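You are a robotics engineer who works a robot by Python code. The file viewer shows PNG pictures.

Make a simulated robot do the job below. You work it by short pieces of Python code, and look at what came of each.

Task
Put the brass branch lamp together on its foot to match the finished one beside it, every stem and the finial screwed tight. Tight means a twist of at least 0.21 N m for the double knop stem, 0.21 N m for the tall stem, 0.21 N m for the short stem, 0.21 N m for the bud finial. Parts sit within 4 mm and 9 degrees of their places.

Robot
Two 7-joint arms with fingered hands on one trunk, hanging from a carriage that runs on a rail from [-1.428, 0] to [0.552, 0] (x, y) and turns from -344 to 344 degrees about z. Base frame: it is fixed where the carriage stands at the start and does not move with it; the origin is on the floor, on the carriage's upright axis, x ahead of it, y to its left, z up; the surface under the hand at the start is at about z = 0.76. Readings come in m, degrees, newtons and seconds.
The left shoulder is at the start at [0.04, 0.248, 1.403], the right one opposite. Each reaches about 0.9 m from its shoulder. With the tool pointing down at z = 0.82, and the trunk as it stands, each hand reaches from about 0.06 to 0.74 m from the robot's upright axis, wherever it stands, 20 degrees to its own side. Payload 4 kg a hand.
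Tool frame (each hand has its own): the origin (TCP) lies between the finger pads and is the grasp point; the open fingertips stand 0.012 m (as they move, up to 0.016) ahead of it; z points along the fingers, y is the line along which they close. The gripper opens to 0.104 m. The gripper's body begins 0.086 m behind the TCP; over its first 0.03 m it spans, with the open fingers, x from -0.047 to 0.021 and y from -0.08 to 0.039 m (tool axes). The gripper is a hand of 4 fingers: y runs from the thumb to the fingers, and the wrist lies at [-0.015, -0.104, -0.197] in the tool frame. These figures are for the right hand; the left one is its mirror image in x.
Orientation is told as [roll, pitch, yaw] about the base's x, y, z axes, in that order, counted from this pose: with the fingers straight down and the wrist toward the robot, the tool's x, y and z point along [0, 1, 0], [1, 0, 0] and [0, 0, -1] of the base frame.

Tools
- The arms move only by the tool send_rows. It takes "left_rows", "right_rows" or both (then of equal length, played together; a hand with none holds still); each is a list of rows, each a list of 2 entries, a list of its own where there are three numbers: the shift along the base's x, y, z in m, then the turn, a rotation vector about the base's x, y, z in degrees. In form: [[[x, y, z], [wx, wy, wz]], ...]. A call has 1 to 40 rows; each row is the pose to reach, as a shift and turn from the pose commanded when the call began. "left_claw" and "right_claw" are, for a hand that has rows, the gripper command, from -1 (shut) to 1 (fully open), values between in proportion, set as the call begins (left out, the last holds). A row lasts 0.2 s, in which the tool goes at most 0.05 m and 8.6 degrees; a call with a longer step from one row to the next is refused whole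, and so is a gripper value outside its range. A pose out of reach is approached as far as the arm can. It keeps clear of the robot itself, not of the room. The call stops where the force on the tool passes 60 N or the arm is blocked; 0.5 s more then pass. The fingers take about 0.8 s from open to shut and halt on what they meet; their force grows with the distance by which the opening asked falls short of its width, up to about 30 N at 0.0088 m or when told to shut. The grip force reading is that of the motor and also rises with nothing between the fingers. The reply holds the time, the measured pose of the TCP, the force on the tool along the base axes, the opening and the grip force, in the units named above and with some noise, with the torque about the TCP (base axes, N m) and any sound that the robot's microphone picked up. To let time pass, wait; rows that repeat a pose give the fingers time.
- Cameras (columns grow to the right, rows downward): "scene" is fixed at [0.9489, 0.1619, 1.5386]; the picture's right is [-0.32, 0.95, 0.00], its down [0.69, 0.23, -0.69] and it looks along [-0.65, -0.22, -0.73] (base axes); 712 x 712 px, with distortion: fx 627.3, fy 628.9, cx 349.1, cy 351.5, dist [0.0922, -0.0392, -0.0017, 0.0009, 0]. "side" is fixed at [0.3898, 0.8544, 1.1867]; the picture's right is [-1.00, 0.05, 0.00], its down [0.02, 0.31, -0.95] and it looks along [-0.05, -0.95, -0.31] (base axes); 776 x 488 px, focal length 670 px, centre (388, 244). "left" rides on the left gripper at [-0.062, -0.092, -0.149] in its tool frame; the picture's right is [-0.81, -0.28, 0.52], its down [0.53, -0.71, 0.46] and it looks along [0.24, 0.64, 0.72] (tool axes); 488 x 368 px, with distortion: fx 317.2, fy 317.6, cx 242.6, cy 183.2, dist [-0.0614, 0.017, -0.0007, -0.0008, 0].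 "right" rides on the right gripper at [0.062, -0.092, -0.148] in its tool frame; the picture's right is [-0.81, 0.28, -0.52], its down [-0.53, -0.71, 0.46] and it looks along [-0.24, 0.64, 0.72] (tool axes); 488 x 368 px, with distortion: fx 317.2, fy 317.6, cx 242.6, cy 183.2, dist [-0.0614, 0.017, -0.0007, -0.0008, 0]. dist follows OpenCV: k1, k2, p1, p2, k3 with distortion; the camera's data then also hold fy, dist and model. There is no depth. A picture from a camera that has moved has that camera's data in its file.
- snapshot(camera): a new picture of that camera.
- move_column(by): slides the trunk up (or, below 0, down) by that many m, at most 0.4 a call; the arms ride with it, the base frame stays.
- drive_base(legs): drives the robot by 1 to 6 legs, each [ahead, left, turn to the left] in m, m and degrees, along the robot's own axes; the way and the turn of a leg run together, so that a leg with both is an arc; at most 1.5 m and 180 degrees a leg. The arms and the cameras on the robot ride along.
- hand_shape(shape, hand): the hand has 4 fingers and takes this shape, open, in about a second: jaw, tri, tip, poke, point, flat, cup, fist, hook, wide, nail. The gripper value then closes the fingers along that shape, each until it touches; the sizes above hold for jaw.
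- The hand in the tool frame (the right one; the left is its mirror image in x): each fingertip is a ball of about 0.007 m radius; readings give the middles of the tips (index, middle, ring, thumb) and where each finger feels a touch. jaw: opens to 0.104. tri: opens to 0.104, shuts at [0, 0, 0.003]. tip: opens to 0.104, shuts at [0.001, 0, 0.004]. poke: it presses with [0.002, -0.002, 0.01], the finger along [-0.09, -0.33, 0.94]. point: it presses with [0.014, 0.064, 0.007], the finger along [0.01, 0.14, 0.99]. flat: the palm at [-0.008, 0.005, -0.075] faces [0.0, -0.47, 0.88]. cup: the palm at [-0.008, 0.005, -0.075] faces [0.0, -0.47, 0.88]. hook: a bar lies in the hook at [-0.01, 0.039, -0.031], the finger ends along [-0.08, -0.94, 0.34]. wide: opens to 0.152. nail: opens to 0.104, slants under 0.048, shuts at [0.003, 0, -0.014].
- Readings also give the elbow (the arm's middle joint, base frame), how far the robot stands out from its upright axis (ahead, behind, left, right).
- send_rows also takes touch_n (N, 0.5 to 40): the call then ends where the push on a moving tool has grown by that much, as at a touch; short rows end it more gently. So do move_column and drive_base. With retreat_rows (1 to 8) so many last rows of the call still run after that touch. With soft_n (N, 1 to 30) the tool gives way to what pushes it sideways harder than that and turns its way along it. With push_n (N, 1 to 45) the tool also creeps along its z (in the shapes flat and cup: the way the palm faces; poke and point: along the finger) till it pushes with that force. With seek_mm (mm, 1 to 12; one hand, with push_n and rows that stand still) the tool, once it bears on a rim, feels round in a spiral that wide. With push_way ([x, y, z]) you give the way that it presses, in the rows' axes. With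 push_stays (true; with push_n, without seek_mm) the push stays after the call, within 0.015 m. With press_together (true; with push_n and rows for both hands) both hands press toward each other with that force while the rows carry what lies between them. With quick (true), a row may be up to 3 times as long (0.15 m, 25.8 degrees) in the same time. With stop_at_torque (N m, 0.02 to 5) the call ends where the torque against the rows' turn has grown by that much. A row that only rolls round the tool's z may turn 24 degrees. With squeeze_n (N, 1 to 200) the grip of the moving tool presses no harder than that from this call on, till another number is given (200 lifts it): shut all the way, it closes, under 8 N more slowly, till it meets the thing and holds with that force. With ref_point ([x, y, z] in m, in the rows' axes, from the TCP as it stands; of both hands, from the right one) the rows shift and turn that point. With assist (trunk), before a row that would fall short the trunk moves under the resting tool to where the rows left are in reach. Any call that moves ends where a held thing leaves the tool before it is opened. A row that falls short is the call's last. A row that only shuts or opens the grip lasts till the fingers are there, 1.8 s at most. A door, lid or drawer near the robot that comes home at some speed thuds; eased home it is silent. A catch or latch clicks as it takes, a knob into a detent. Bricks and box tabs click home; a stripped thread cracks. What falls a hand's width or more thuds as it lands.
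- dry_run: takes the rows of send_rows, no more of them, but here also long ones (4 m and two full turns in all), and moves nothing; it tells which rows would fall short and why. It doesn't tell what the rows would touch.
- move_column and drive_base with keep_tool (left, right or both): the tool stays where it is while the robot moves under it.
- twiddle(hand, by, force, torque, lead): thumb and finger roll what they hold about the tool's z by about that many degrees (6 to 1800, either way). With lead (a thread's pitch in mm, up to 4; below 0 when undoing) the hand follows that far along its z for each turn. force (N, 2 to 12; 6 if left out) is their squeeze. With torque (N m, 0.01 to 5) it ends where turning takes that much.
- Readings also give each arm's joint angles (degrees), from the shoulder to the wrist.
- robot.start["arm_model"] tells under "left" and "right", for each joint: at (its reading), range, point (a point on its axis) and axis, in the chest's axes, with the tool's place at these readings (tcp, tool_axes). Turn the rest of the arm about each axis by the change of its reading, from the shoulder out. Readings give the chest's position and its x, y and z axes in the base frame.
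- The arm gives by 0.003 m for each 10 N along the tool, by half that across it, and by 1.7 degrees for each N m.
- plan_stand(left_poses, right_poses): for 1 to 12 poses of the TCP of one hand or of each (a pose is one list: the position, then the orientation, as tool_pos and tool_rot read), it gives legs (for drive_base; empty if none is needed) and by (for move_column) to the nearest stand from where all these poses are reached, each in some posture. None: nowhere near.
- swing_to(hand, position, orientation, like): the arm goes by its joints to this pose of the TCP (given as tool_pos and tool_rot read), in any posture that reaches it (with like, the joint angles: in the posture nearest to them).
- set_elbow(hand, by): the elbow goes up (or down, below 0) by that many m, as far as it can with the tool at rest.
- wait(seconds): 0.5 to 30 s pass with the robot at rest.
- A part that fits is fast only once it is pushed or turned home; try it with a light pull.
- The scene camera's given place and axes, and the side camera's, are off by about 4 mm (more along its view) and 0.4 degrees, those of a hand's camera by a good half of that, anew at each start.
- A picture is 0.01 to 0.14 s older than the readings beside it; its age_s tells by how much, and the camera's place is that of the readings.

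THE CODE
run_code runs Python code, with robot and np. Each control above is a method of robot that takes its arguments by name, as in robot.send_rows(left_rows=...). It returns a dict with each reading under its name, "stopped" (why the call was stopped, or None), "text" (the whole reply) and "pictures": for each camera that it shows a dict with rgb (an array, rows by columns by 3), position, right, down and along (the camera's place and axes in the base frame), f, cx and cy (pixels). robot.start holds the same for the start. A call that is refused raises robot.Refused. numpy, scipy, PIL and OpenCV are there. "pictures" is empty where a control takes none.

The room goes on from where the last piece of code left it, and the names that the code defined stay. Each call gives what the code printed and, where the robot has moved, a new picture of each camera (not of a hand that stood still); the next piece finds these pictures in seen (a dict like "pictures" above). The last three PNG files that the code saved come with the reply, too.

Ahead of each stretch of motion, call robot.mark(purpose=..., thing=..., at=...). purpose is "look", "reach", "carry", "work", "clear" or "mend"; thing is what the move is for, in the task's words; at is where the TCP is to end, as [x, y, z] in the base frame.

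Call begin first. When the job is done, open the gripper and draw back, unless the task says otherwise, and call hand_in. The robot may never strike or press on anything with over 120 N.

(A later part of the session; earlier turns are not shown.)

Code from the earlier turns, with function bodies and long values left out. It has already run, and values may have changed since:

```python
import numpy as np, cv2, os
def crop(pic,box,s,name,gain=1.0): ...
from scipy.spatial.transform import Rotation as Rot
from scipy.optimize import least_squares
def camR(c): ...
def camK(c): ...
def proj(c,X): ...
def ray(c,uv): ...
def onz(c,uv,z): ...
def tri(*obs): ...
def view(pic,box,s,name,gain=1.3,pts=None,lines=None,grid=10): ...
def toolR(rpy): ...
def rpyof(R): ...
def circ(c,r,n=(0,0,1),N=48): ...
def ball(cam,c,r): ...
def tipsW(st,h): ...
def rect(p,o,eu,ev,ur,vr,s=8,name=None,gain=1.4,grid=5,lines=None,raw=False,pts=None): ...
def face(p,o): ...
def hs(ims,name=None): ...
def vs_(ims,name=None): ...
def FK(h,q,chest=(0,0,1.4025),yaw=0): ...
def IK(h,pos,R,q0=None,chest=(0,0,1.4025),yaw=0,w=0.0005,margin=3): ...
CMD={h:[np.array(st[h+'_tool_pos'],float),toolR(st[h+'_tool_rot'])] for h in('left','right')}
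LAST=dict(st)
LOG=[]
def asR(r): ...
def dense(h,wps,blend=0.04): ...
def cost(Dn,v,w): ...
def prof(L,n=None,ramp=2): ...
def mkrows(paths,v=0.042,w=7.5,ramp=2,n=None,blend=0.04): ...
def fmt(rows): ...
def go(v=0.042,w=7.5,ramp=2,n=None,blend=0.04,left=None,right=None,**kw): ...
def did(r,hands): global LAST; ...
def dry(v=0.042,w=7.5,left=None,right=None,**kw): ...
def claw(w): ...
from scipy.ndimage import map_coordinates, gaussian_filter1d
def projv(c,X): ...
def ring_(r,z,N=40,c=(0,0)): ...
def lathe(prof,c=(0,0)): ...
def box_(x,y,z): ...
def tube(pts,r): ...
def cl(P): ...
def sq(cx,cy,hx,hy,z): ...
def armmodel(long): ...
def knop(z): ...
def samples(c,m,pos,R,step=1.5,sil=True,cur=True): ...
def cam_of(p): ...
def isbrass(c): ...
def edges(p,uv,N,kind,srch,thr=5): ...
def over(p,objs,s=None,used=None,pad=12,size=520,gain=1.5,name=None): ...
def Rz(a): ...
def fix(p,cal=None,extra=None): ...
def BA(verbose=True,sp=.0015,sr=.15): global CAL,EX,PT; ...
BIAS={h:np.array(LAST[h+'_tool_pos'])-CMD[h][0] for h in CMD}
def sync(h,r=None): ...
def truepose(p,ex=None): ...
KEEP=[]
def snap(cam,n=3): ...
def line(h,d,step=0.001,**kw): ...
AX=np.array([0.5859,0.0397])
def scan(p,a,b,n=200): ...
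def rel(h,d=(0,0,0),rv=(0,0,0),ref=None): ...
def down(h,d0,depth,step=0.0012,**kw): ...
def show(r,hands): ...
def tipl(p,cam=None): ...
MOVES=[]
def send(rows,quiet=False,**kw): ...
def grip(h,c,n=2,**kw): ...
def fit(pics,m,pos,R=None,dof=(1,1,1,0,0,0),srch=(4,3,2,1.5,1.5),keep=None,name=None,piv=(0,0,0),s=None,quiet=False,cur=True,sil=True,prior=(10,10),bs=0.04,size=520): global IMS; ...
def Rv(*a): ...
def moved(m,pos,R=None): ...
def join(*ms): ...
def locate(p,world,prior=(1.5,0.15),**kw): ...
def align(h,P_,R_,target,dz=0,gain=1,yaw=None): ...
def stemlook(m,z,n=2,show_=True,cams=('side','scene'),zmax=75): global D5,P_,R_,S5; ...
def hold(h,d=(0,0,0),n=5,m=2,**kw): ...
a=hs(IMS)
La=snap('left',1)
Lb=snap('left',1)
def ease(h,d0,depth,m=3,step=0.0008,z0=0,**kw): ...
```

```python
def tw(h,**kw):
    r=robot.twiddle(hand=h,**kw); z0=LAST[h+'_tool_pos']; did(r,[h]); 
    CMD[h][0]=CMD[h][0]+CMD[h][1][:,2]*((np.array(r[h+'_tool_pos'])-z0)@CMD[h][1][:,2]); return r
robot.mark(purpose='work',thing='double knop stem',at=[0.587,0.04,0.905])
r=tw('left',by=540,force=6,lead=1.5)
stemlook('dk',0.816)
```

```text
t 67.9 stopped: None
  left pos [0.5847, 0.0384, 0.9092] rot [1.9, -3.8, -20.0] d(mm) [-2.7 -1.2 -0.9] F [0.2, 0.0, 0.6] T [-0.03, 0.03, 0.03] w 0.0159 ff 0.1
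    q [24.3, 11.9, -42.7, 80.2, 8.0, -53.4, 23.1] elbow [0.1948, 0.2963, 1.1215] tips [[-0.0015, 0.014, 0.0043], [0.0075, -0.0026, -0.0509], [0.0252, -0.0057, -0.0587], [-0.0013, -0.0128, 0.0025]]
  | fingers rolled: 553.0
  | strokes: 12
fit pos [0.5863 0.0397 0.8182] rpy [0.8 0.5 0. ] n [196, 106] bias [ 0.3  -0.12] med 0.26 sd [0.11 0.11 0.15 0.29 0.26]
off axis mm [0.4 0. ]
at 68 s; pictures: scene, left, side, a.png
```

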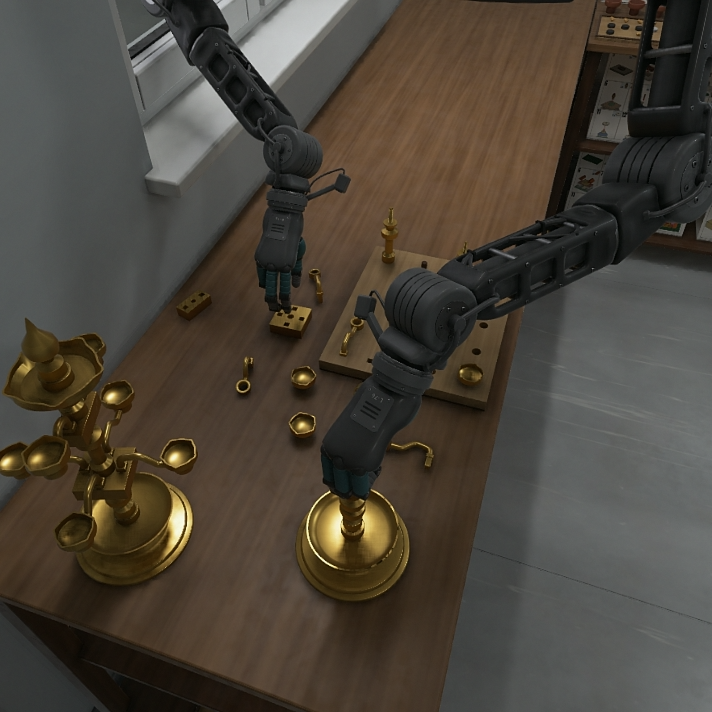

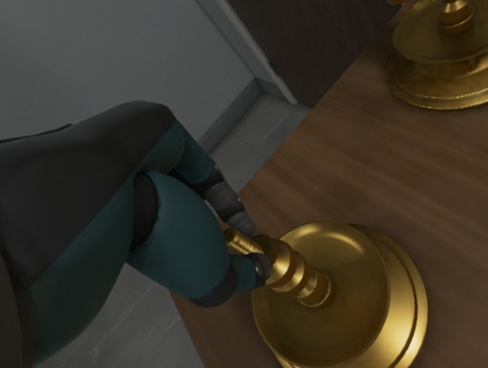

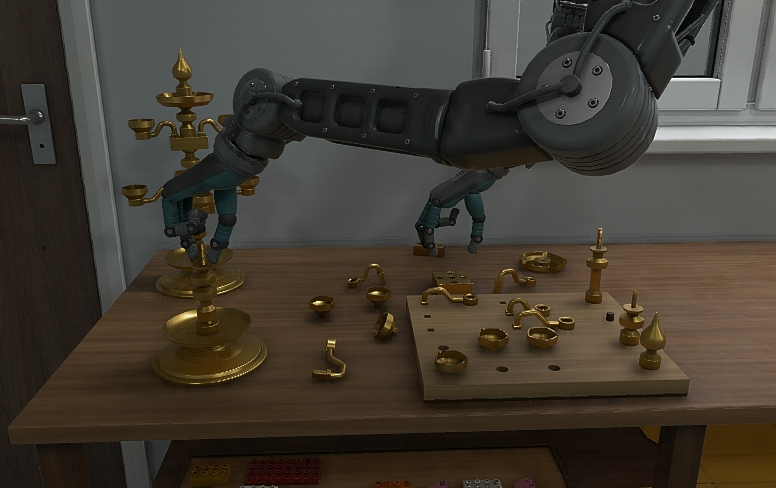

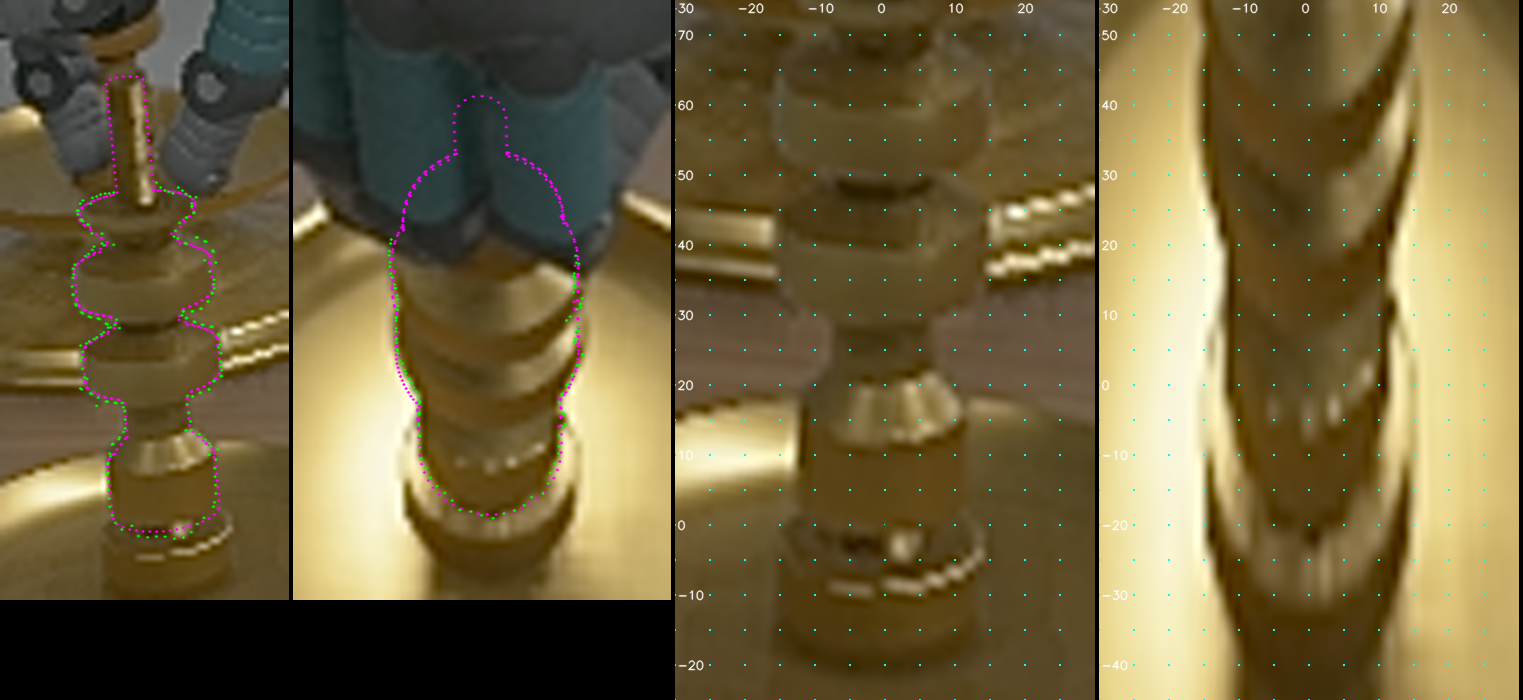

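```python
print(r['text'])
Ds=[p for p in KEEP if p['name']=='side']
def shift(pa,pb,box):
    x0,y0,x1,y1=box; a=pa['rgb'][y0:y1,x0:x1]; Y,X=np.mgrid[y0:y1,x0:x1]
    def f(d): 
        b=np.stack([map_coordinates(pb['rgb'][...,k],[Y+d[1],X+d[0]],order=1) for k in range(3)],-1); return (b*d[2]-a).ravel()
    best=min((least_squares(f,[0.01,s+.01,1],loss='soft_l1',f_scale=5,diff_step=None,x_scale=[1,1,.1]) for s in(-1,0,1,2,3,4,5)),key=lambda s:s.cost); return best.x
print('stem base',shift(Ds[-2],Ds[-1],(199,303,215,320)),'wrist',shift(Ds[-2],Ds[-1],(215,125,260,160)))
hs([view(Ds[-2],(180,225,235,340),9,None,1.6),view(Ds[-1],(180,225,235,340),9,None,1.6)],'a.png')
L6=snap('left',3); view(L6,(210,200,345,315),9,'b.png');
```

```text
clock: 67.9
left_tool_pos: [0.5847, 0.0384, 0.9092]
left_tool_rot: [1.9, -3.8, -20.0]
left_force: [0.2, 0.0, 0.6]
left_torque: [-0.03, 0.03, 0.03]
left_width: 0.0159
left_finger_force: 0.1
left_shape: tip
left_fingertips: [[-0.0015, 0.014, 0.0043], [0.0075, -0.0026, -0.0509], [0.0252, -0.0057, -0.0587], [-0.0013, -0.0128, 0.0025]]
left_joint angles: [24.3, 11.9, -42.7, 80.2, 8.0, -53.4, 23.1]
left_elbow: [0.1948, 0.2963, 1.1215]
right_tool_pos: [0.2284, -0.1918, 0.8333]
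right_tool_rot: [0.1, -0.2, 2.4]
right_force: [0.5, 1.0, 0.6]
right_torque: [-0.03, 0.0, 0.0]
right_width: 0.0496
right_finger_force: 0.1
right_shape: tri
right_fingertips: [[0.0084, 0.0314, 0.0044], [-0.0082, 0.0325, 0.0042], [-0.0242, -0.0063, -0.0549], [0.0001, -0.0331, 0.0029]]
right_joint angles: [-27.4, 48.4, -44.5, 121.4, -29.6, -52.1, 75.6]
right_elbow: [-0.0497, -0.4762, 1.1881]
trunk travel left (down, up): [-0.526, 0.237]
robot x, y, heading: [-0.0013, -0.0005, 0.1]
stands out: [0.626, 0.119, 0.374, 0.556]
chest position: [0.0001, -0.0003, 1.403]
chest axes: [[1.0, 0.0, 0.0], [0.0, 1.0, 0.0], [0.0, 0.0, 1.0]]
fingers rolled: 553.0
strokes: 12
stem base [0.0115 0.0076 0.9938] wrist [0.1807 0.7406 0.9948]
at 68 s; pictures: a.png, b.png
```

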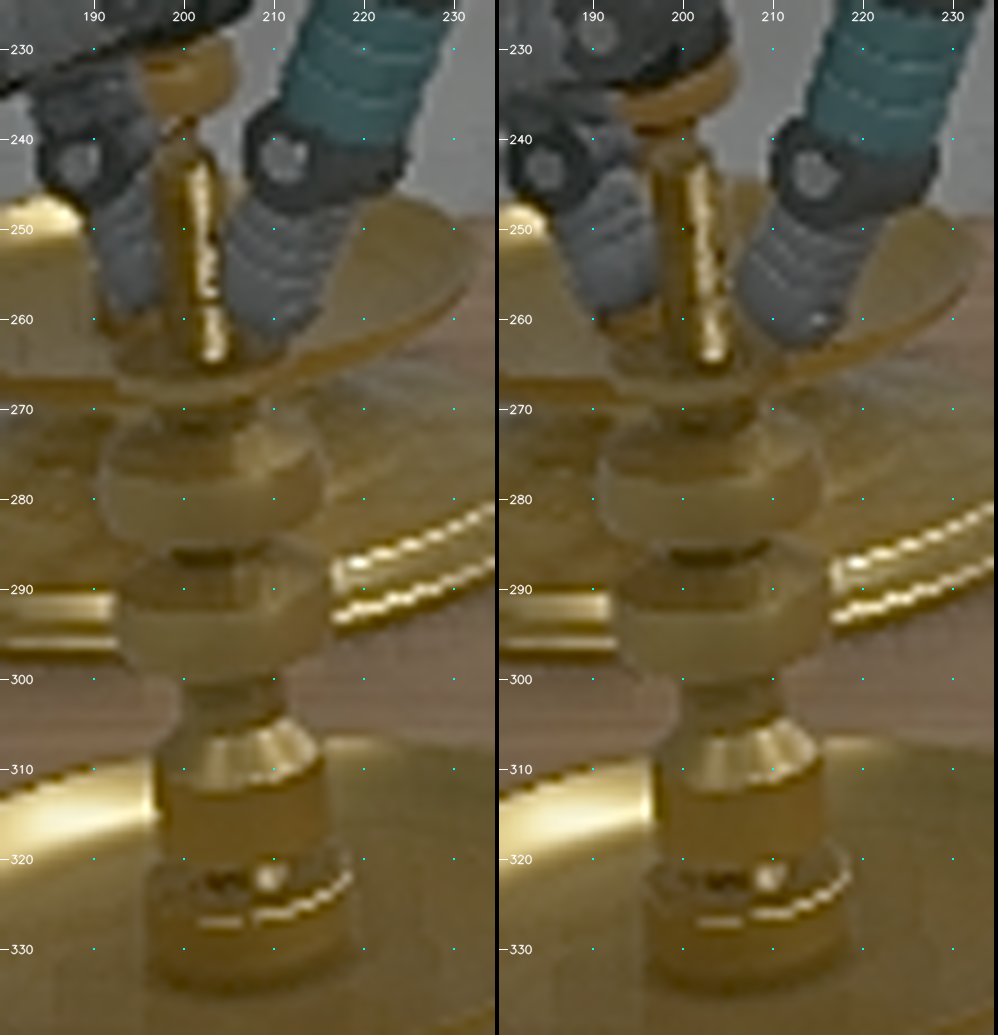

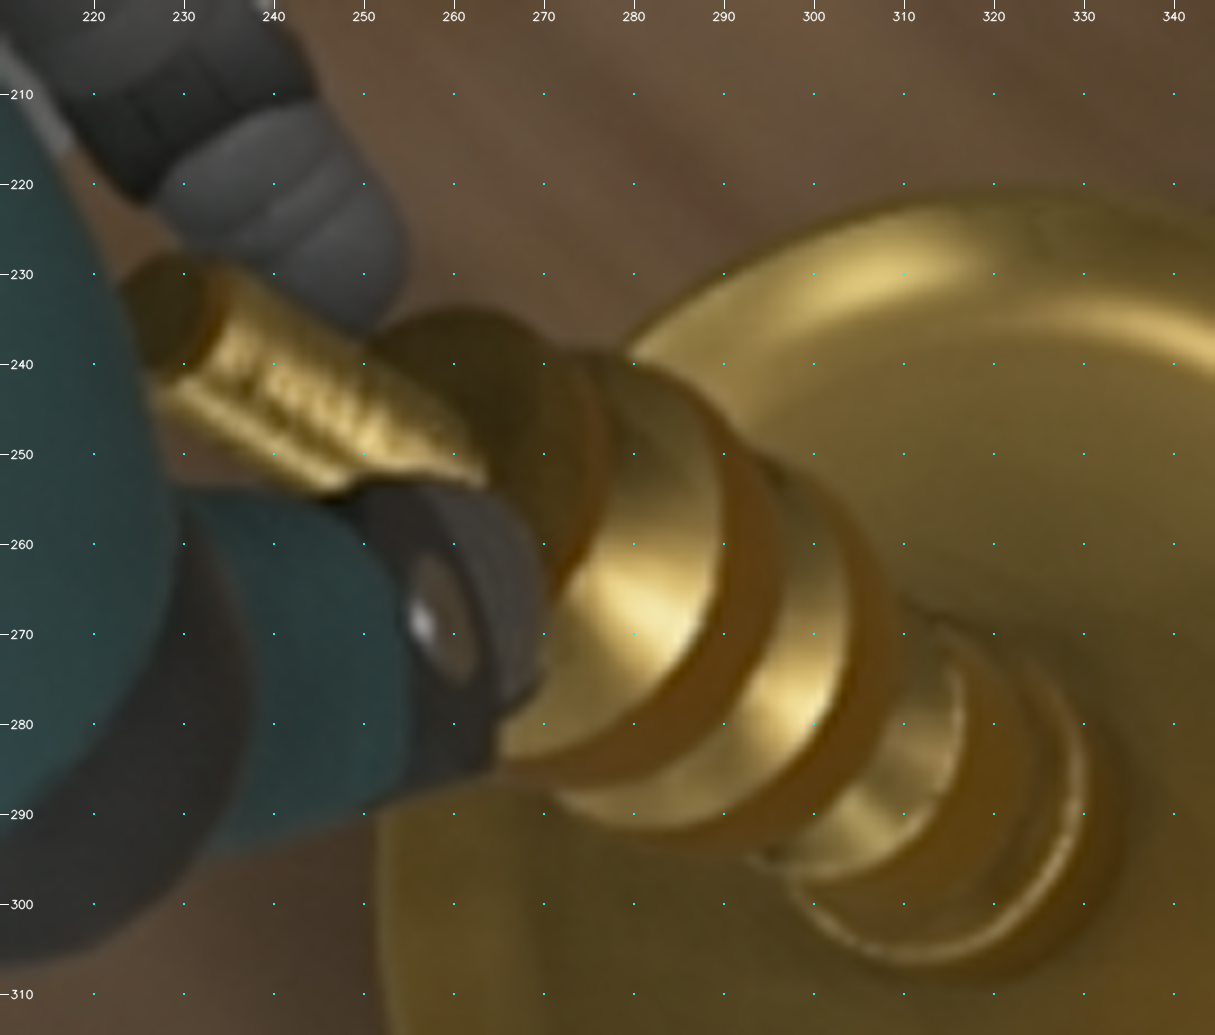

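```python
print([ (x['clock'],v) for x in LOG[-8:] for k,v in x.items() if 'allow' in k])
Ss=[p for p in KEEP if p['name']=='scene']
d=np.abs(Ds[-1]['rgb']-Ds[-2]['rgb'])*6; d2=np.abs(Ss[-1]['rgb']-Ss[-2]['rgb'])*6
hs([view(dict(rgb=d),(180,225,235,340),6,None,1.),view(Ss[-2],(330,480,375,545),9,None),view(Ss[-1],(330,480,375,545),9,None)],'a.png')
for y in (60,40,20,0,-20,-60,-90,-110,-130,-150,-170):
    q,e,er,pts=IK('left',np.array([0.586,0.04,0.88]),toolR([0,0,y]),q0=LAST['left_joint angles']); print(y,np.round(q),round(e,4),round(er,1),'elbow',pts[3],'wrist',pts[5])
```

```text
[(28.6, [250.0, -80.0]), (32.8, [90.0, -80.0]), (34.0, [100.0, -60.0]), (34.8, [100.0, -60.0]), (36.7, [100.0, -60.0]), (39.2, [100.0, -60.0]), (43.5, [100.0, -60.0])]
60 [ 37. -12. -42.  44. -21. -87. 102.] 0.0 0.0 elbow [0.2459 0.1596 1.1659] wrist [ 0.5208 -0.043   1.0773]
40 [ 29.  -6. -41.  59. -22. -79.  83.] 0.0 0.0 elbow [0.2172 0.1923 1.1348] wrist [ 0.4964 -0.0157  1.0773]
20 [ 25.  -1. -40.  68. -18. -69.  64.] 0.0 0.0 elbow [0.1978 0.2223 1.1186] wrist [0.4828 0.0183 1.0773]
0 [ 24.   4. -40.  73.  -6. -60.  43.] 0.0 0.0 elbow [0.1918 0.2529 1.1142] wrist [0.4816 0.055  1.0773]
-20 [ 26.  10. -43.  73.  12. -52.  20.] 0.0 0.0 elbow [0.2027 0.2852 1.1225] wrist [0.493  0.0898 1.0773]
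-60 [ 32.  10. -39.  62.  50. -54. -42.] 0.0 0.0 elbow [0.233  0.2854 1.1425] wrist [0.5468 0.1379 1.0773]
-90 [ 41.   0. -27.  40.  55. -70. -83.] 0.0 0.0 elbow [0.2748 0.2347 1.1769] wrist [0.601  0.1444 1.0773]
-110 [  56.   -7.  -27.   10.   58.  -74. -110.] 0.0046 1.4 elbow [0.3216 0.1935 1.2479] wrist [0.6265 0.134  1.0806]
-130 [  59.   -7.  -53.   10.   79.  -79. -123.] 0.0178 5.5 elbow [0.3227 0.1851 1.2531] wrist [0.6287 0.1166 1.0914]
-150 [  63.   -8.  -89.   10.  106.  -81. -137.] 0.0281 8.8 elbow [0.3223 0.1736 1.2578] wrist [0.6279 0.0928 1.1011]
-170 [  63.  -10.  -91.   10.  100.  -86. -152.] 0.0349 11.0 elbow [0.32   0.16   1.2611] wrist [0.6232 0.0644 1.108 ]
at 68 s; pictures: a.png
```

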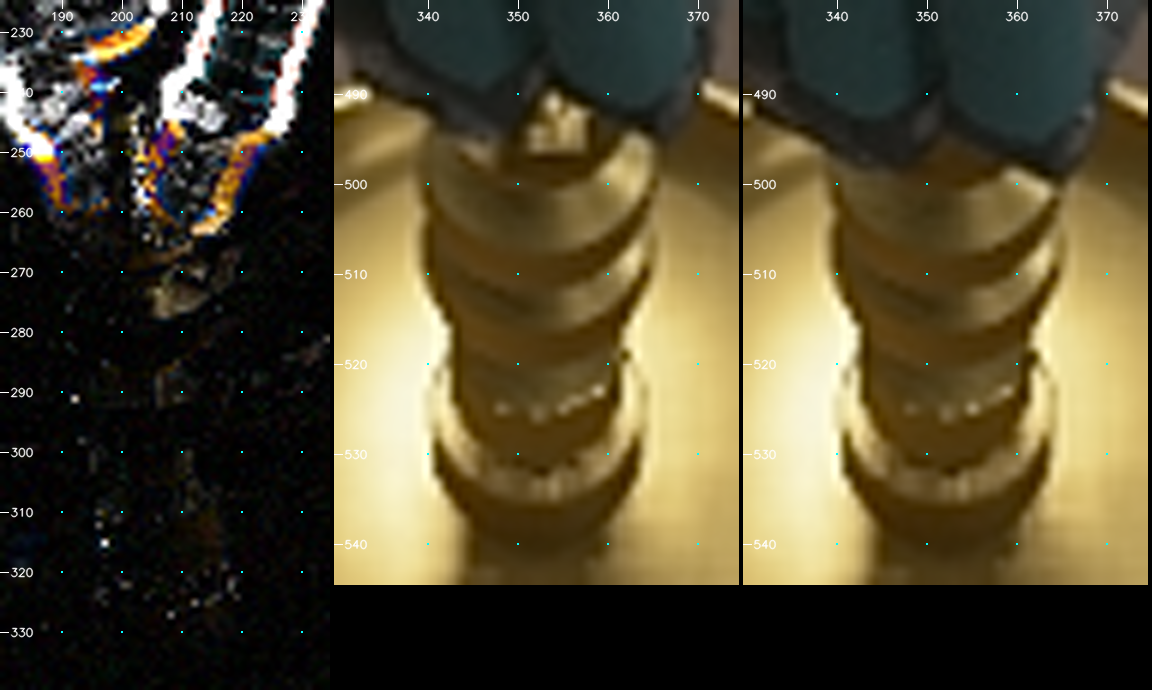

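```python
robot.mark(purpose='clear',thing='right elbow, away from the window',at=[0.23,-0.194,0.835])
r=did(robot.set_elbow(hand='right',by=-0.013),['right'])
dry(left=[([0.586,0.04,0.94],[0,0,10]),([0.586,0.04,0.93],[0,0,50]),([0.586,0.04,0.88],[0,0,50]),([0.586,0.04,0.88],[0,0,-20]),([0.586,0.04,0.875],[0,0,-90])])
robot.mark(purpose='reach',thing='double knop stem',at=[0.587,0.04,0.88])
r=go(left=[([0.5868,0.0395,0.945],[0,0,-5])],left_claw=claw(0.04),v=0.02)
r=did(robot.hand_shape(shape='tri',hand='left'),['left'])
r=go(left=[([0.5868,0.0395,0.935],[0,0,45],0.005),([0.5868,0.0395,0.880],[0,0,50])],left_claw=claw(0.05),v=0.025)
L6,D6,S6=snap('left',2),snap('side',2),snap('scene',2)
fit([L6],'dk',np.r_[AX,0.8185],dof=(1,1,0,0,0,0),srch=(8,6,4,3,2,1.5)); tp,tR=truepose(L6); print(tp,tp+L6['tips']@tR.T)
hs([IMS[0],view(D6,(160,225,260,340),6,None,1.6,lines=tipl(L6,cam_of(D6)))],'a.png');
```

```text
t 69.0 stopped: None
  right pos [0.2285, -0.1922, 0.8334] rot [0.1, -0.2, 2.4] d(mm) [-1.5  1.8 -1.6] F [0.0, -0.1, 1.2] T [-0.02, 0.0, -0.03] w 0.0496 ff 0.1
    q [-38.2, 38.2, -30.7, 121.4, -28.2, -46.2, 61.7] elbow [-0.1037, -0.4362, 1.1798] tips [[0.0084, 0.0314, 0.0044], [-0.0082, 0.0325, 0.0042], [-0.0242, -0.0063, -0.0549], [0.0001, -0.0331, 0.0029]]
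31 rows: every row is in reach
t 70.5 stopped: None
  left pos [0.5829, 0.0385, 0.9449] rot [0.0, 0.2, -4.9] d(mm) [-3.9 -1.  -0.1] F [0.1, 0.2, 0.4] T [-0.01, 0.02, 0.02] w 0.039 ff 0.0
    q [28.2, 11.0, -45.0, 83.3, 4.0, -67.4, 40.7] elbow [0.2108, 0.2897, 1.131] tips [[-0.0001, 0.0265, 0.0036], [0.0094, -0.0045, -0.0472], [0.0246, -0.008, -0.0553], [-0.0002, -0.0282, 0.0037]]
t 71.4 stopped: None
  left pos [0.5831, 0.0384, 0.9449] rot [0.1, 0.2, -5.0] d(mm) [-3.7 -1.1 -0.1] F [0.8, -0.3, 0.5] T [0.04, -0.01, 0.02] w 0.0941 ff 0.0
    q [28.2, 11.0, -45.0, 83.3, 4.0, -67.4, 40.7] elbow [0.2108, 0.2906, 1.1316] tips [[-0.0074, 0.0595, 0.0034], [0.0089, 0.0534, 0.0046], [0.0246, -0.008, -0.0553], [0.0, -0.0587, 0.0023]]
t 74.2 stopped: None
  left pos [0.5843, 0.0406, 0.8795] rot [0.2, 0.1, 49.9] d(mm) [-2.5  1.1 -0.5] F [0.5, -0.3, -0.6] T [0.02, -0.01, -0.01] w 0.0494 ff 0.0
    q [37.8, -4.3, -54.6, 52.4, -8.8, -85.3, 98.8] elbow [0.2509, 0.1995, 1.1603] tips [[-0.0093, 0.0312, 0.0039], [0.0087, 0.0306, 0.0044], [0.0246, -0.008, -0.0553], [0.0003, -0.0327, 0.0029]]
fit pos [0.5883 0.0397 0.8185] rpy [0. 0. 0.] n [262] bias [0.33] med 0.28 sd [0.04 0.1 ]
[0.586  0.0395 0.8797] [[0.6132 0.0574 0.8757]
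 [0.599  0.0685 0.8753]
 [0.5622 0.0492 0.9351]
 [0.5647 0.0147 0.8769]]
at 74 s; pictures: scene, left, side, a.png
```

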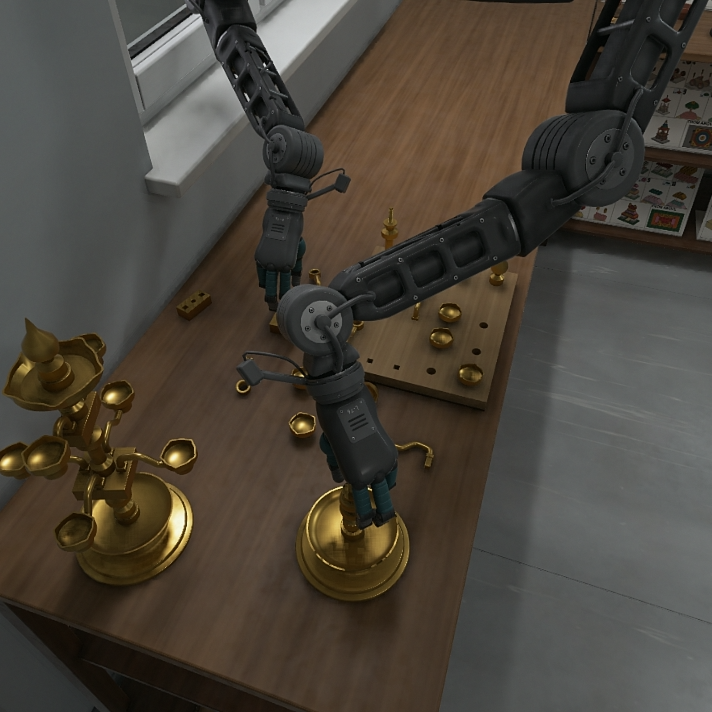

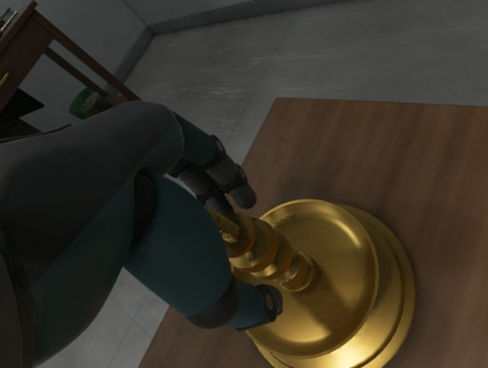

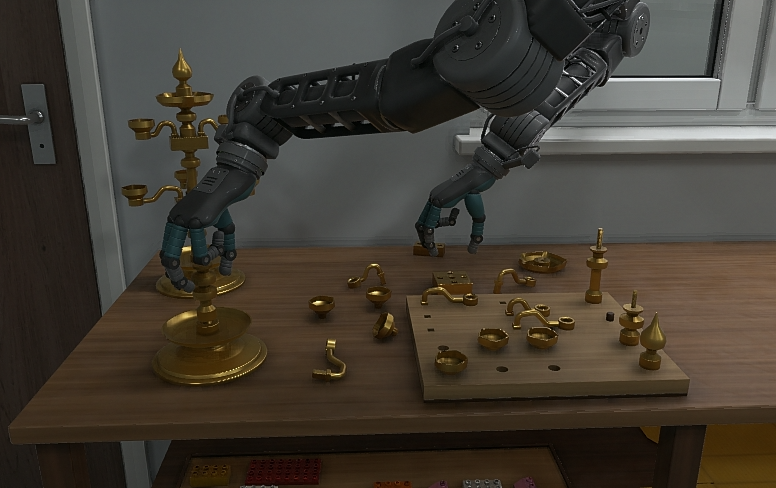

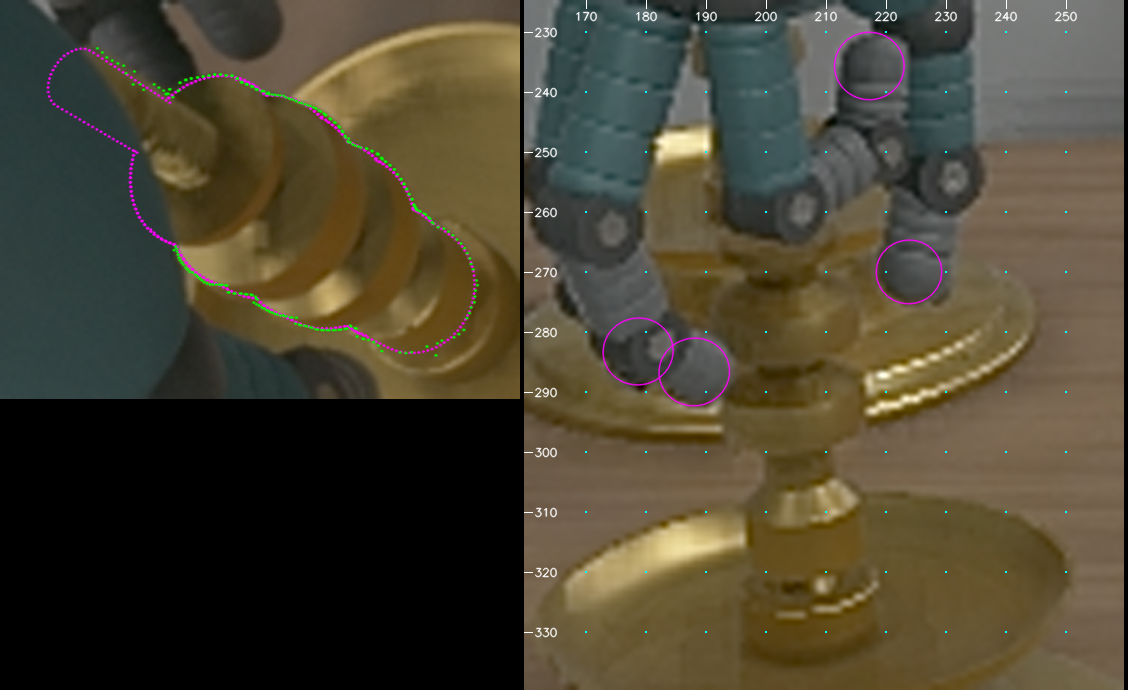

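```python
r=hold('left',(1.8,0.9,0),n=3,m=1,left_claw=-1,squeeze_n=20)
def turn(h,ang,c_tool=(0,-0.0012,0),step=14,dz=0,ramp=1,**kw):
    """turn about the vertical through the held part's axis; ang<0 is clockwise from above"""
    s=prof(abs(ang)/step,ramp=ramp); off=CMD[h][1]@np.array(c_tool); off[2]=0
    rows=np.zeros((len(s),6))
    for i,t in enumerate(s): rows[i,:3]=off-Rz(ang*t)@off+[0,0,dz*t/1000]; rows[i,5]=ang*t
    return send({h:rows},**kw)
robot.mark(purpose='work',thing='double knop stem',at=[0.587,0.04,0.878])
try:
    r=turn('left',-140,step=8,push_n=4,stop_at_torque=0.2)
except robot.Refused as e: print('refused',e)
D7=snap('side',2); print('stem base shift px',shift(D6,D7,(199,303,215,320)))
view(D7,(160,225,260,390),6,'a.png',1.6);
```

```text
t 75.4 stopped: None
  left pos [0.586, 0.0403, 0.8798] rot [0.3, 0.1, 49.9] d(mm) [-2.6 -0.1 -0.2] F [0.1, -0.6, 0.2] T [-0.02, 0.01, 0.0] w 0.0227 ff 14.4
    q [39.1, -3.8, -56.7, 51.7, -6.5, -85.1, 99.8] elbow [0.2572, 0.201, 1.1659] tips [[-0.0087, 0.0183, 0.0046], [0.009, 0.0177, 0.0043], [0.0246, -0.008, -0.0553], [-0.0002, -0.0233, 0.0027]]
  | left_mean force: [0.18, -0.13, 0.21]
  | left_touch: [[-0.0062, 0.0137, 0.0047], [0.0052, 0.0132, 0.0041], -, [0.0002, -0.0159, 0.0034]]
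  | right_mean force: [-0.1, 0.05, -0.13]
t 79.6 stopped: None
  left pos [0.5867, 0.039, 0.8779] rot [0.4, -0.3, -89.6] d(mm) [-2.5  1.1 -0.5] F [-0.9, 1.4, 3.4] T [0.05, 0.01, 0.03] w 0.0205 ff 20.0
    q [51.6, 9.7, -67.1, 39.2, 93.4, -56.8, -79.8] elbow [0.303, 0.2765, 1.2123] tips [[-0.0084, 0.0168, 0.0039], [0.009, 0.0168, 0.003], [0.024, -0.0044, -0.0666], [-0.0002, -0.0195, 0.0028]]
  | left_touch: [[-0.0067, 0.0134, 0.0046], [0.0067, 0.0135, 0.0029], -, [0.0001, -0.0161, 0.0033]]
stem base shift px [0.0931 0.3641 0.9445]
at 80 s; pictures: scene, left, side, a.png
```

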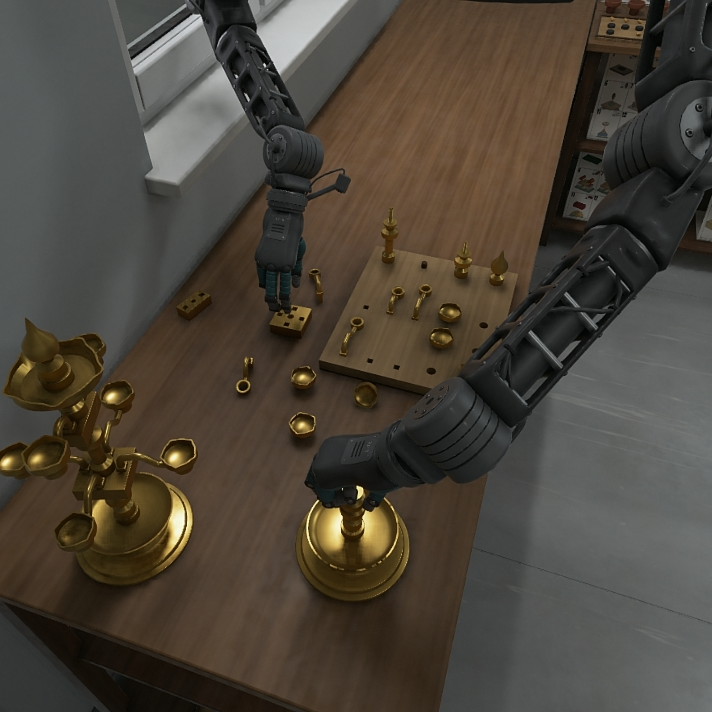

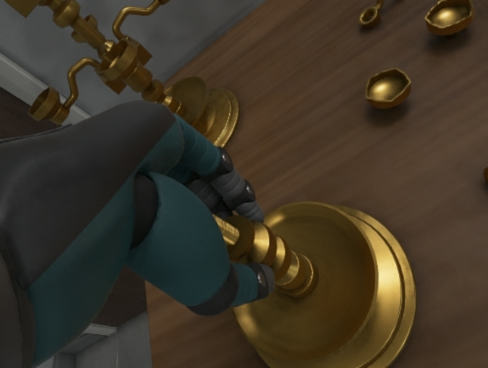

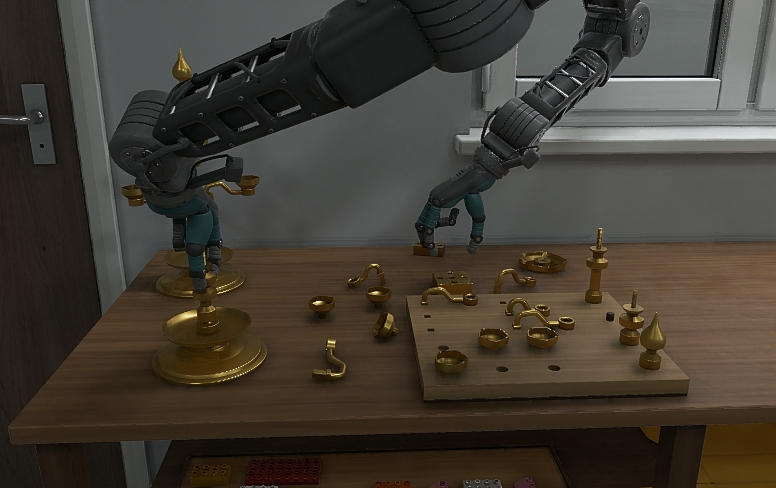

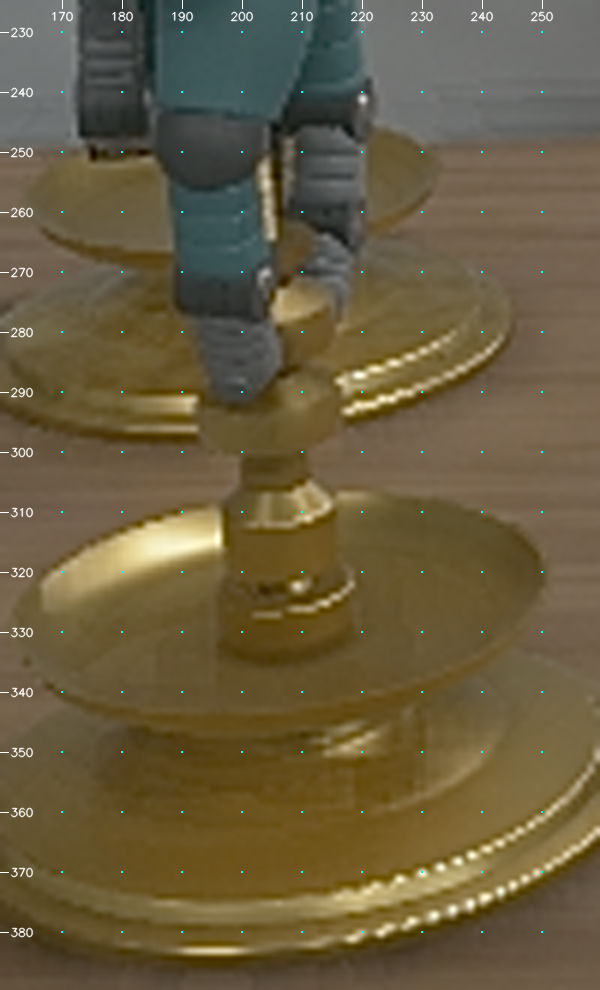

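```python
CMD['left']=[np.array([0.5878,0.0383,0.8784]),toolR([0,0,-90])]
def send(rows,quiet=False,**kw):
    global LAST
    pre={h:(CMD[h][0].copy(),CMD[h][1].copy(),np.array(LAST[h+'_joint angles'])) for h in rows}
    r=robot.send_rows(**{h+'_rows':fmt(x) for h,x in rows.items()},**kw)
    LAST={**LAST,**r}; LOG.append(r); MOVES.append((pre,rows,kw,r))
    for h,x in rows.items():
        d=np.array(r[h+'_tool_pos'])-BIAS[h]-CMD[h][0]
        if 'soft_n' in kw or 'seek_mm' in kw: sync(h,r); continue
        y=x[-1].copy()
        if r['stopped']:
            X=np.vstack([np.zeros(6),x]); t=np.linspace(0,len(x),len(x)*40+1); Xd=np.array([np.interp(t,np.arange(len(X)),X[:,j]) for j in range(6)]).T
            Rm=Rot.from_matrix(toolR(r[h+'_tool_rot'])@CMD[h][1].T)
            ang=np.degrees((Rot.from_rotvec(np.radians(Xd[:,3:]))*Rm.inv()).magnitude())
            y=Xd[np.argmin(np.linalg.norm(Xd[:,:3]-d,axis=1)**2+(ang*.002)**2)].copy()
        if 'push_n' in kw:
            a=np.array(kw.get('push_way',CMD[h][1][:,2]),float); y[:3]+=a*((d-y[:3])@a)
        CMD[h]=[CMD[h][0]+y[:3],Rot.from_rotvec(np.radians(y[3:])).as_matrix()@CMD[h][1]]
        if not r['stopped'] and 'push_n' not in kw and np.linalg.norm(y[:3])>0.02 and np.linalg.norm(np.array(r[h+'_tool_pos'])-CMD[h][0])<0.006: BIAS[h]=np.array(r[h+'_tool_pos'])-CMD[h][0]
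    if not quiet: show(r,rows)
    return r
def yawof(h): return rpyof(CMD[h][1])[2]
def rollrows(ang,step,pre=0,d=(0,0,0),ramp=1):
    s=prof(abs(ang)/step,ramp=ramp); rows=np.zeros((pre+len(s),6)); rows[pre:,5]=ang*s
    rows[:,:3]=np.array(d)/1000
    return rows
def brief(r,h,tag=''): print(tag,'t',r['clock'],'pos',r[h+'_tool_pos'],'yaw',r[h+'_tool_rot'][2],'F',r[h+'_force'],'T',r[h+'_torque'],'w',r[h+'_width'],'ff',r[h+'_finger_force'],r['stopped'] or '',[l for l in r['text'].split('\n') if 'sound' in l or 'hear' in l or 'short' in l])
def stroke(h,y0,y1,d=(0,0,0),step=20,tq=0.15,sq=20,w=0.046,**kw):
    r=send({h:rollrows(y0-yawof(h),20,pre=1,d=d)},quiet=True,**{h+'_claw':claw(w)}); brief(r,h,'back')
    r=send({h:rollrows(y1-y0,step,pre=2)},quiet=True,stop_at_torque=tq,squeeze_n=sq,**{h+'_claw':-1},**kw); brief(r,h,'turn'); return r
print(robot.dry_run(left_rows=fmt(rollrows(150,20)))['text'].split('\n')[0])
for i in range(2):
    r=stroke('left',60,-90,d=(0,1.2,0) if i==0 else (0,0,-0.6))
    D8=snap('side',2); print('   stem base shift px',shift(D6,D8,(199,303,215,317)))
    if r['stopped']: break
view(D8,(160,225,260,390),6,'a.png',1.6);
```

```text
every row is in reach
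back t 82.3 pos [0.5854, 0.0414, 0.8763] yaw 60.3 F [0.1, 0.5, -0.9] T [-0.03, -0.01, 0.01] w 0.0464 ff 0.1  []
turn t 86.3 pos [0.5864, 0.0397, 0.8764] yaw -89.9 F [3.4, -0.5, 0.4] T [0.01, -0.02, 0.01] w 0.0208 ff 20.4  []
   stem base shift px [0.1099 0.9445 0.915 ]
back t 90.4 pos [0.5848, 0.0406, 0.8761] yaw 60.3 F [-0.5, 0.0, 0.0] T [0.04, -0.01, 0.02] w 0.0463 ff 0.0  []
turn t 94.3 pos [0.5864, 0.0408, 0.8759] yaw -89.8 F [4.5, -2.1, 0.2] T [-0.05, 0.0, 0.04] w 0.0209 ff 20.4  []
   stem base shift px [0.1058 1.3464 0.9537]
at 94 s; pictures: scene, side, a.png
```

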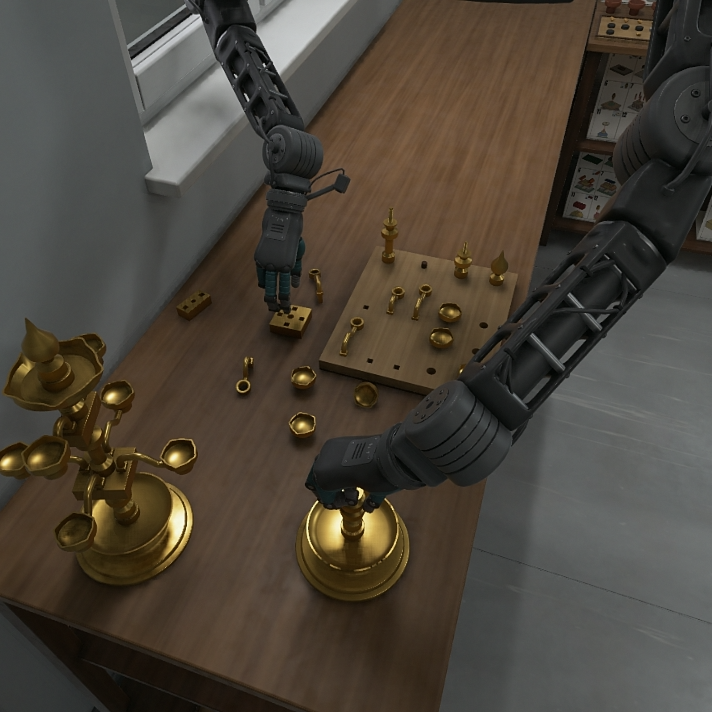

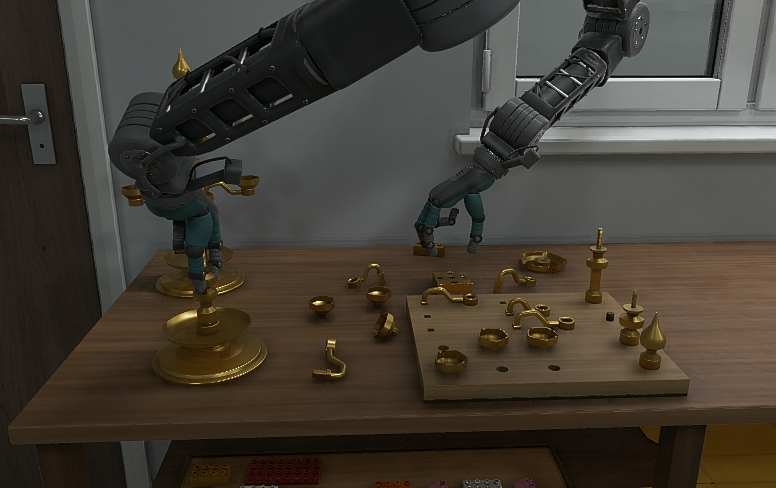

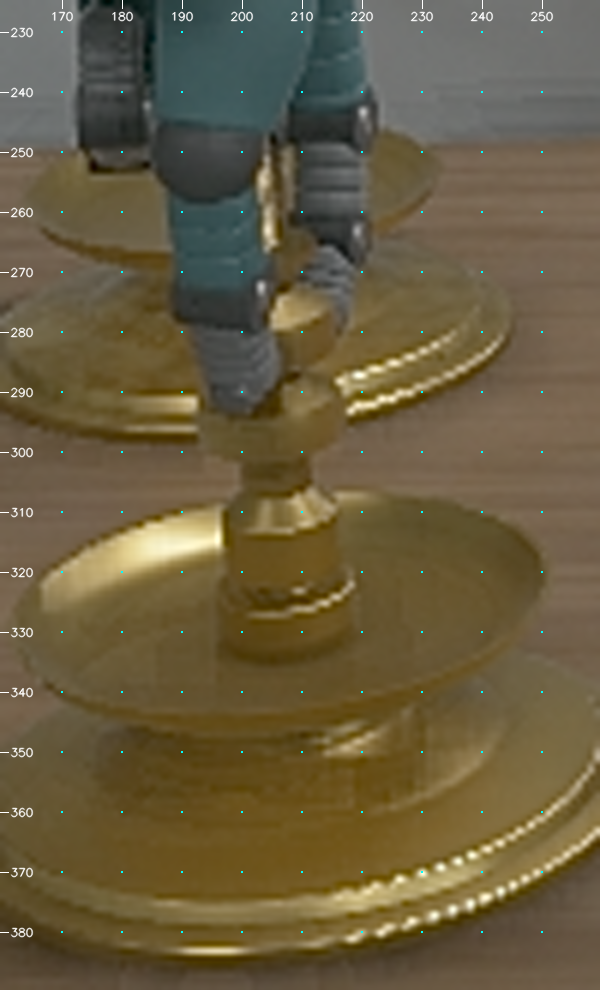

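```python
for i in range(9):
    r=stroke('left',60,-90,d=(0.4 if i==0 else 0,0,-0.6),step=20 if i<4 else 14)
    D8=snap('side',1); sh=shift(D6,D8,(199,303,215,315)); print('   stem base shift px',sh, 'foot',shift(D6,D8,(160,355,265,388)))
    if r['stopped']: break
view(D8,(160,225,260,390),6,'a.png',1.6);
```

```text
back t 98.5 pos [0.5864, 0.0417, 0.876] yaw 60.3 F [-0.1, 0.1, 0.3] T [-0.01, 0.01, 0.04] w 0.0459 ff 0.1  []
turn t 102.3 pos [0.5856, 0.0398, 0.8748] yaw -89.9 F [0.3, -1.7, -1.1] T [-0.03, -0.02, -0.02] w 0.0183 ff 15.9  []
   stem base shift px [0.1271 2.0678 0.9543] foot [-0.002  -0.0053  0.9547]
back t 106.0 pos [0.5869, 0.0402, 0.8756] yaw 60.5 F [0.0, -0.3, -0.4] T [-0.03, 0.01, 0.01] w 0.0464 ff 0.1  []
turn t 110.2 pos [0.5855, 0.0405, 0.8753] yaw -89.5 F [-0.6, -0.5, -0.3] T [-0.02, 0.03, 0.04] w 0.0199 ff 19.8  []
   stem base shift px [0.1093 2.5563 0.945 ] foot [-0.003  -0.0069  0.9539]
back t 113.9 pos [0.5849, 0.0409, 0.8743] yaw 60.4 F [1.2, -0.3, 0.3] T [0.03, 0.0, 0.0] w 0.0451 ff 0.1  []
turn t 117.8 pos [0.585, 0.0396, 0.8746] yaw -89.7 F [2.1, -0.2, -0.1] T [0.02, 0.01, 0.05] w 0.0203 ff 20.5  []
   stem base shift px [0.2843 3.1563 0.9107] foot [-0.     -0.0089  0.9543]
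back t 121.5 pos [0.585, 0.0409, 0.8737] yaw 60.1 F [0.2, -0.6, 0.3] T [0.0, -0.01, -0.01] w 0.0465 ff 0.1  []
turn t 125.3 pos [0.5864, 0.0407, 0.8738] yaw -89.7 F [4.6, -1.1, -0.1] T [-0.01, 0.0, 0.03] w 0.02 ff 19.8  []
   stem base shift px [0.0459 3.5337 0.9338] foot [-0.0057 -0.0055  0.9555]
back t 129.4 pos [0.587, 0.0405, 0.8728] yaw 60.3 F [-0.6, 0.1, 0.2] T [0.0, -0.02, -0.02] w 0.0466 ff 0.0  []
turn t 133.8 pos [0.5869, 0.041, 0.8724] yaw -89.9 F [2.3, -2.5, 0.9] T [-0.08, -0.01, 0.04] w 0.0209 ff 20.4  []
   stem base shift px [0.3335 4.1635 0.9496] foot [-0.0002 -0.0045  0.9559]
back t 137.7 pos [0.587, 0.0402, 0.8723] yaw 60.0 F [0.5, -0.6, 0.3] T [0.04, 0.03, 0.02] w 0.0469 ff 0.1  []
turn t 141.6 pos [0.587, 0.0411, 0.8714] yaw -54.6 F [2.7, -2.2, 0.3] T [-0.04, -0.01, 0.08] w 0.0197 ff 19.5 stopped in row 12 (left hand): the torque grew by the amount asked; the commanded pose is now the measured one []
   stem base shift px [0.3151 4.4624 0.9321] foot [ 0.0109 -0.0001  0.9547]
at 142 s; pictures: scene, left, side, a.png
```

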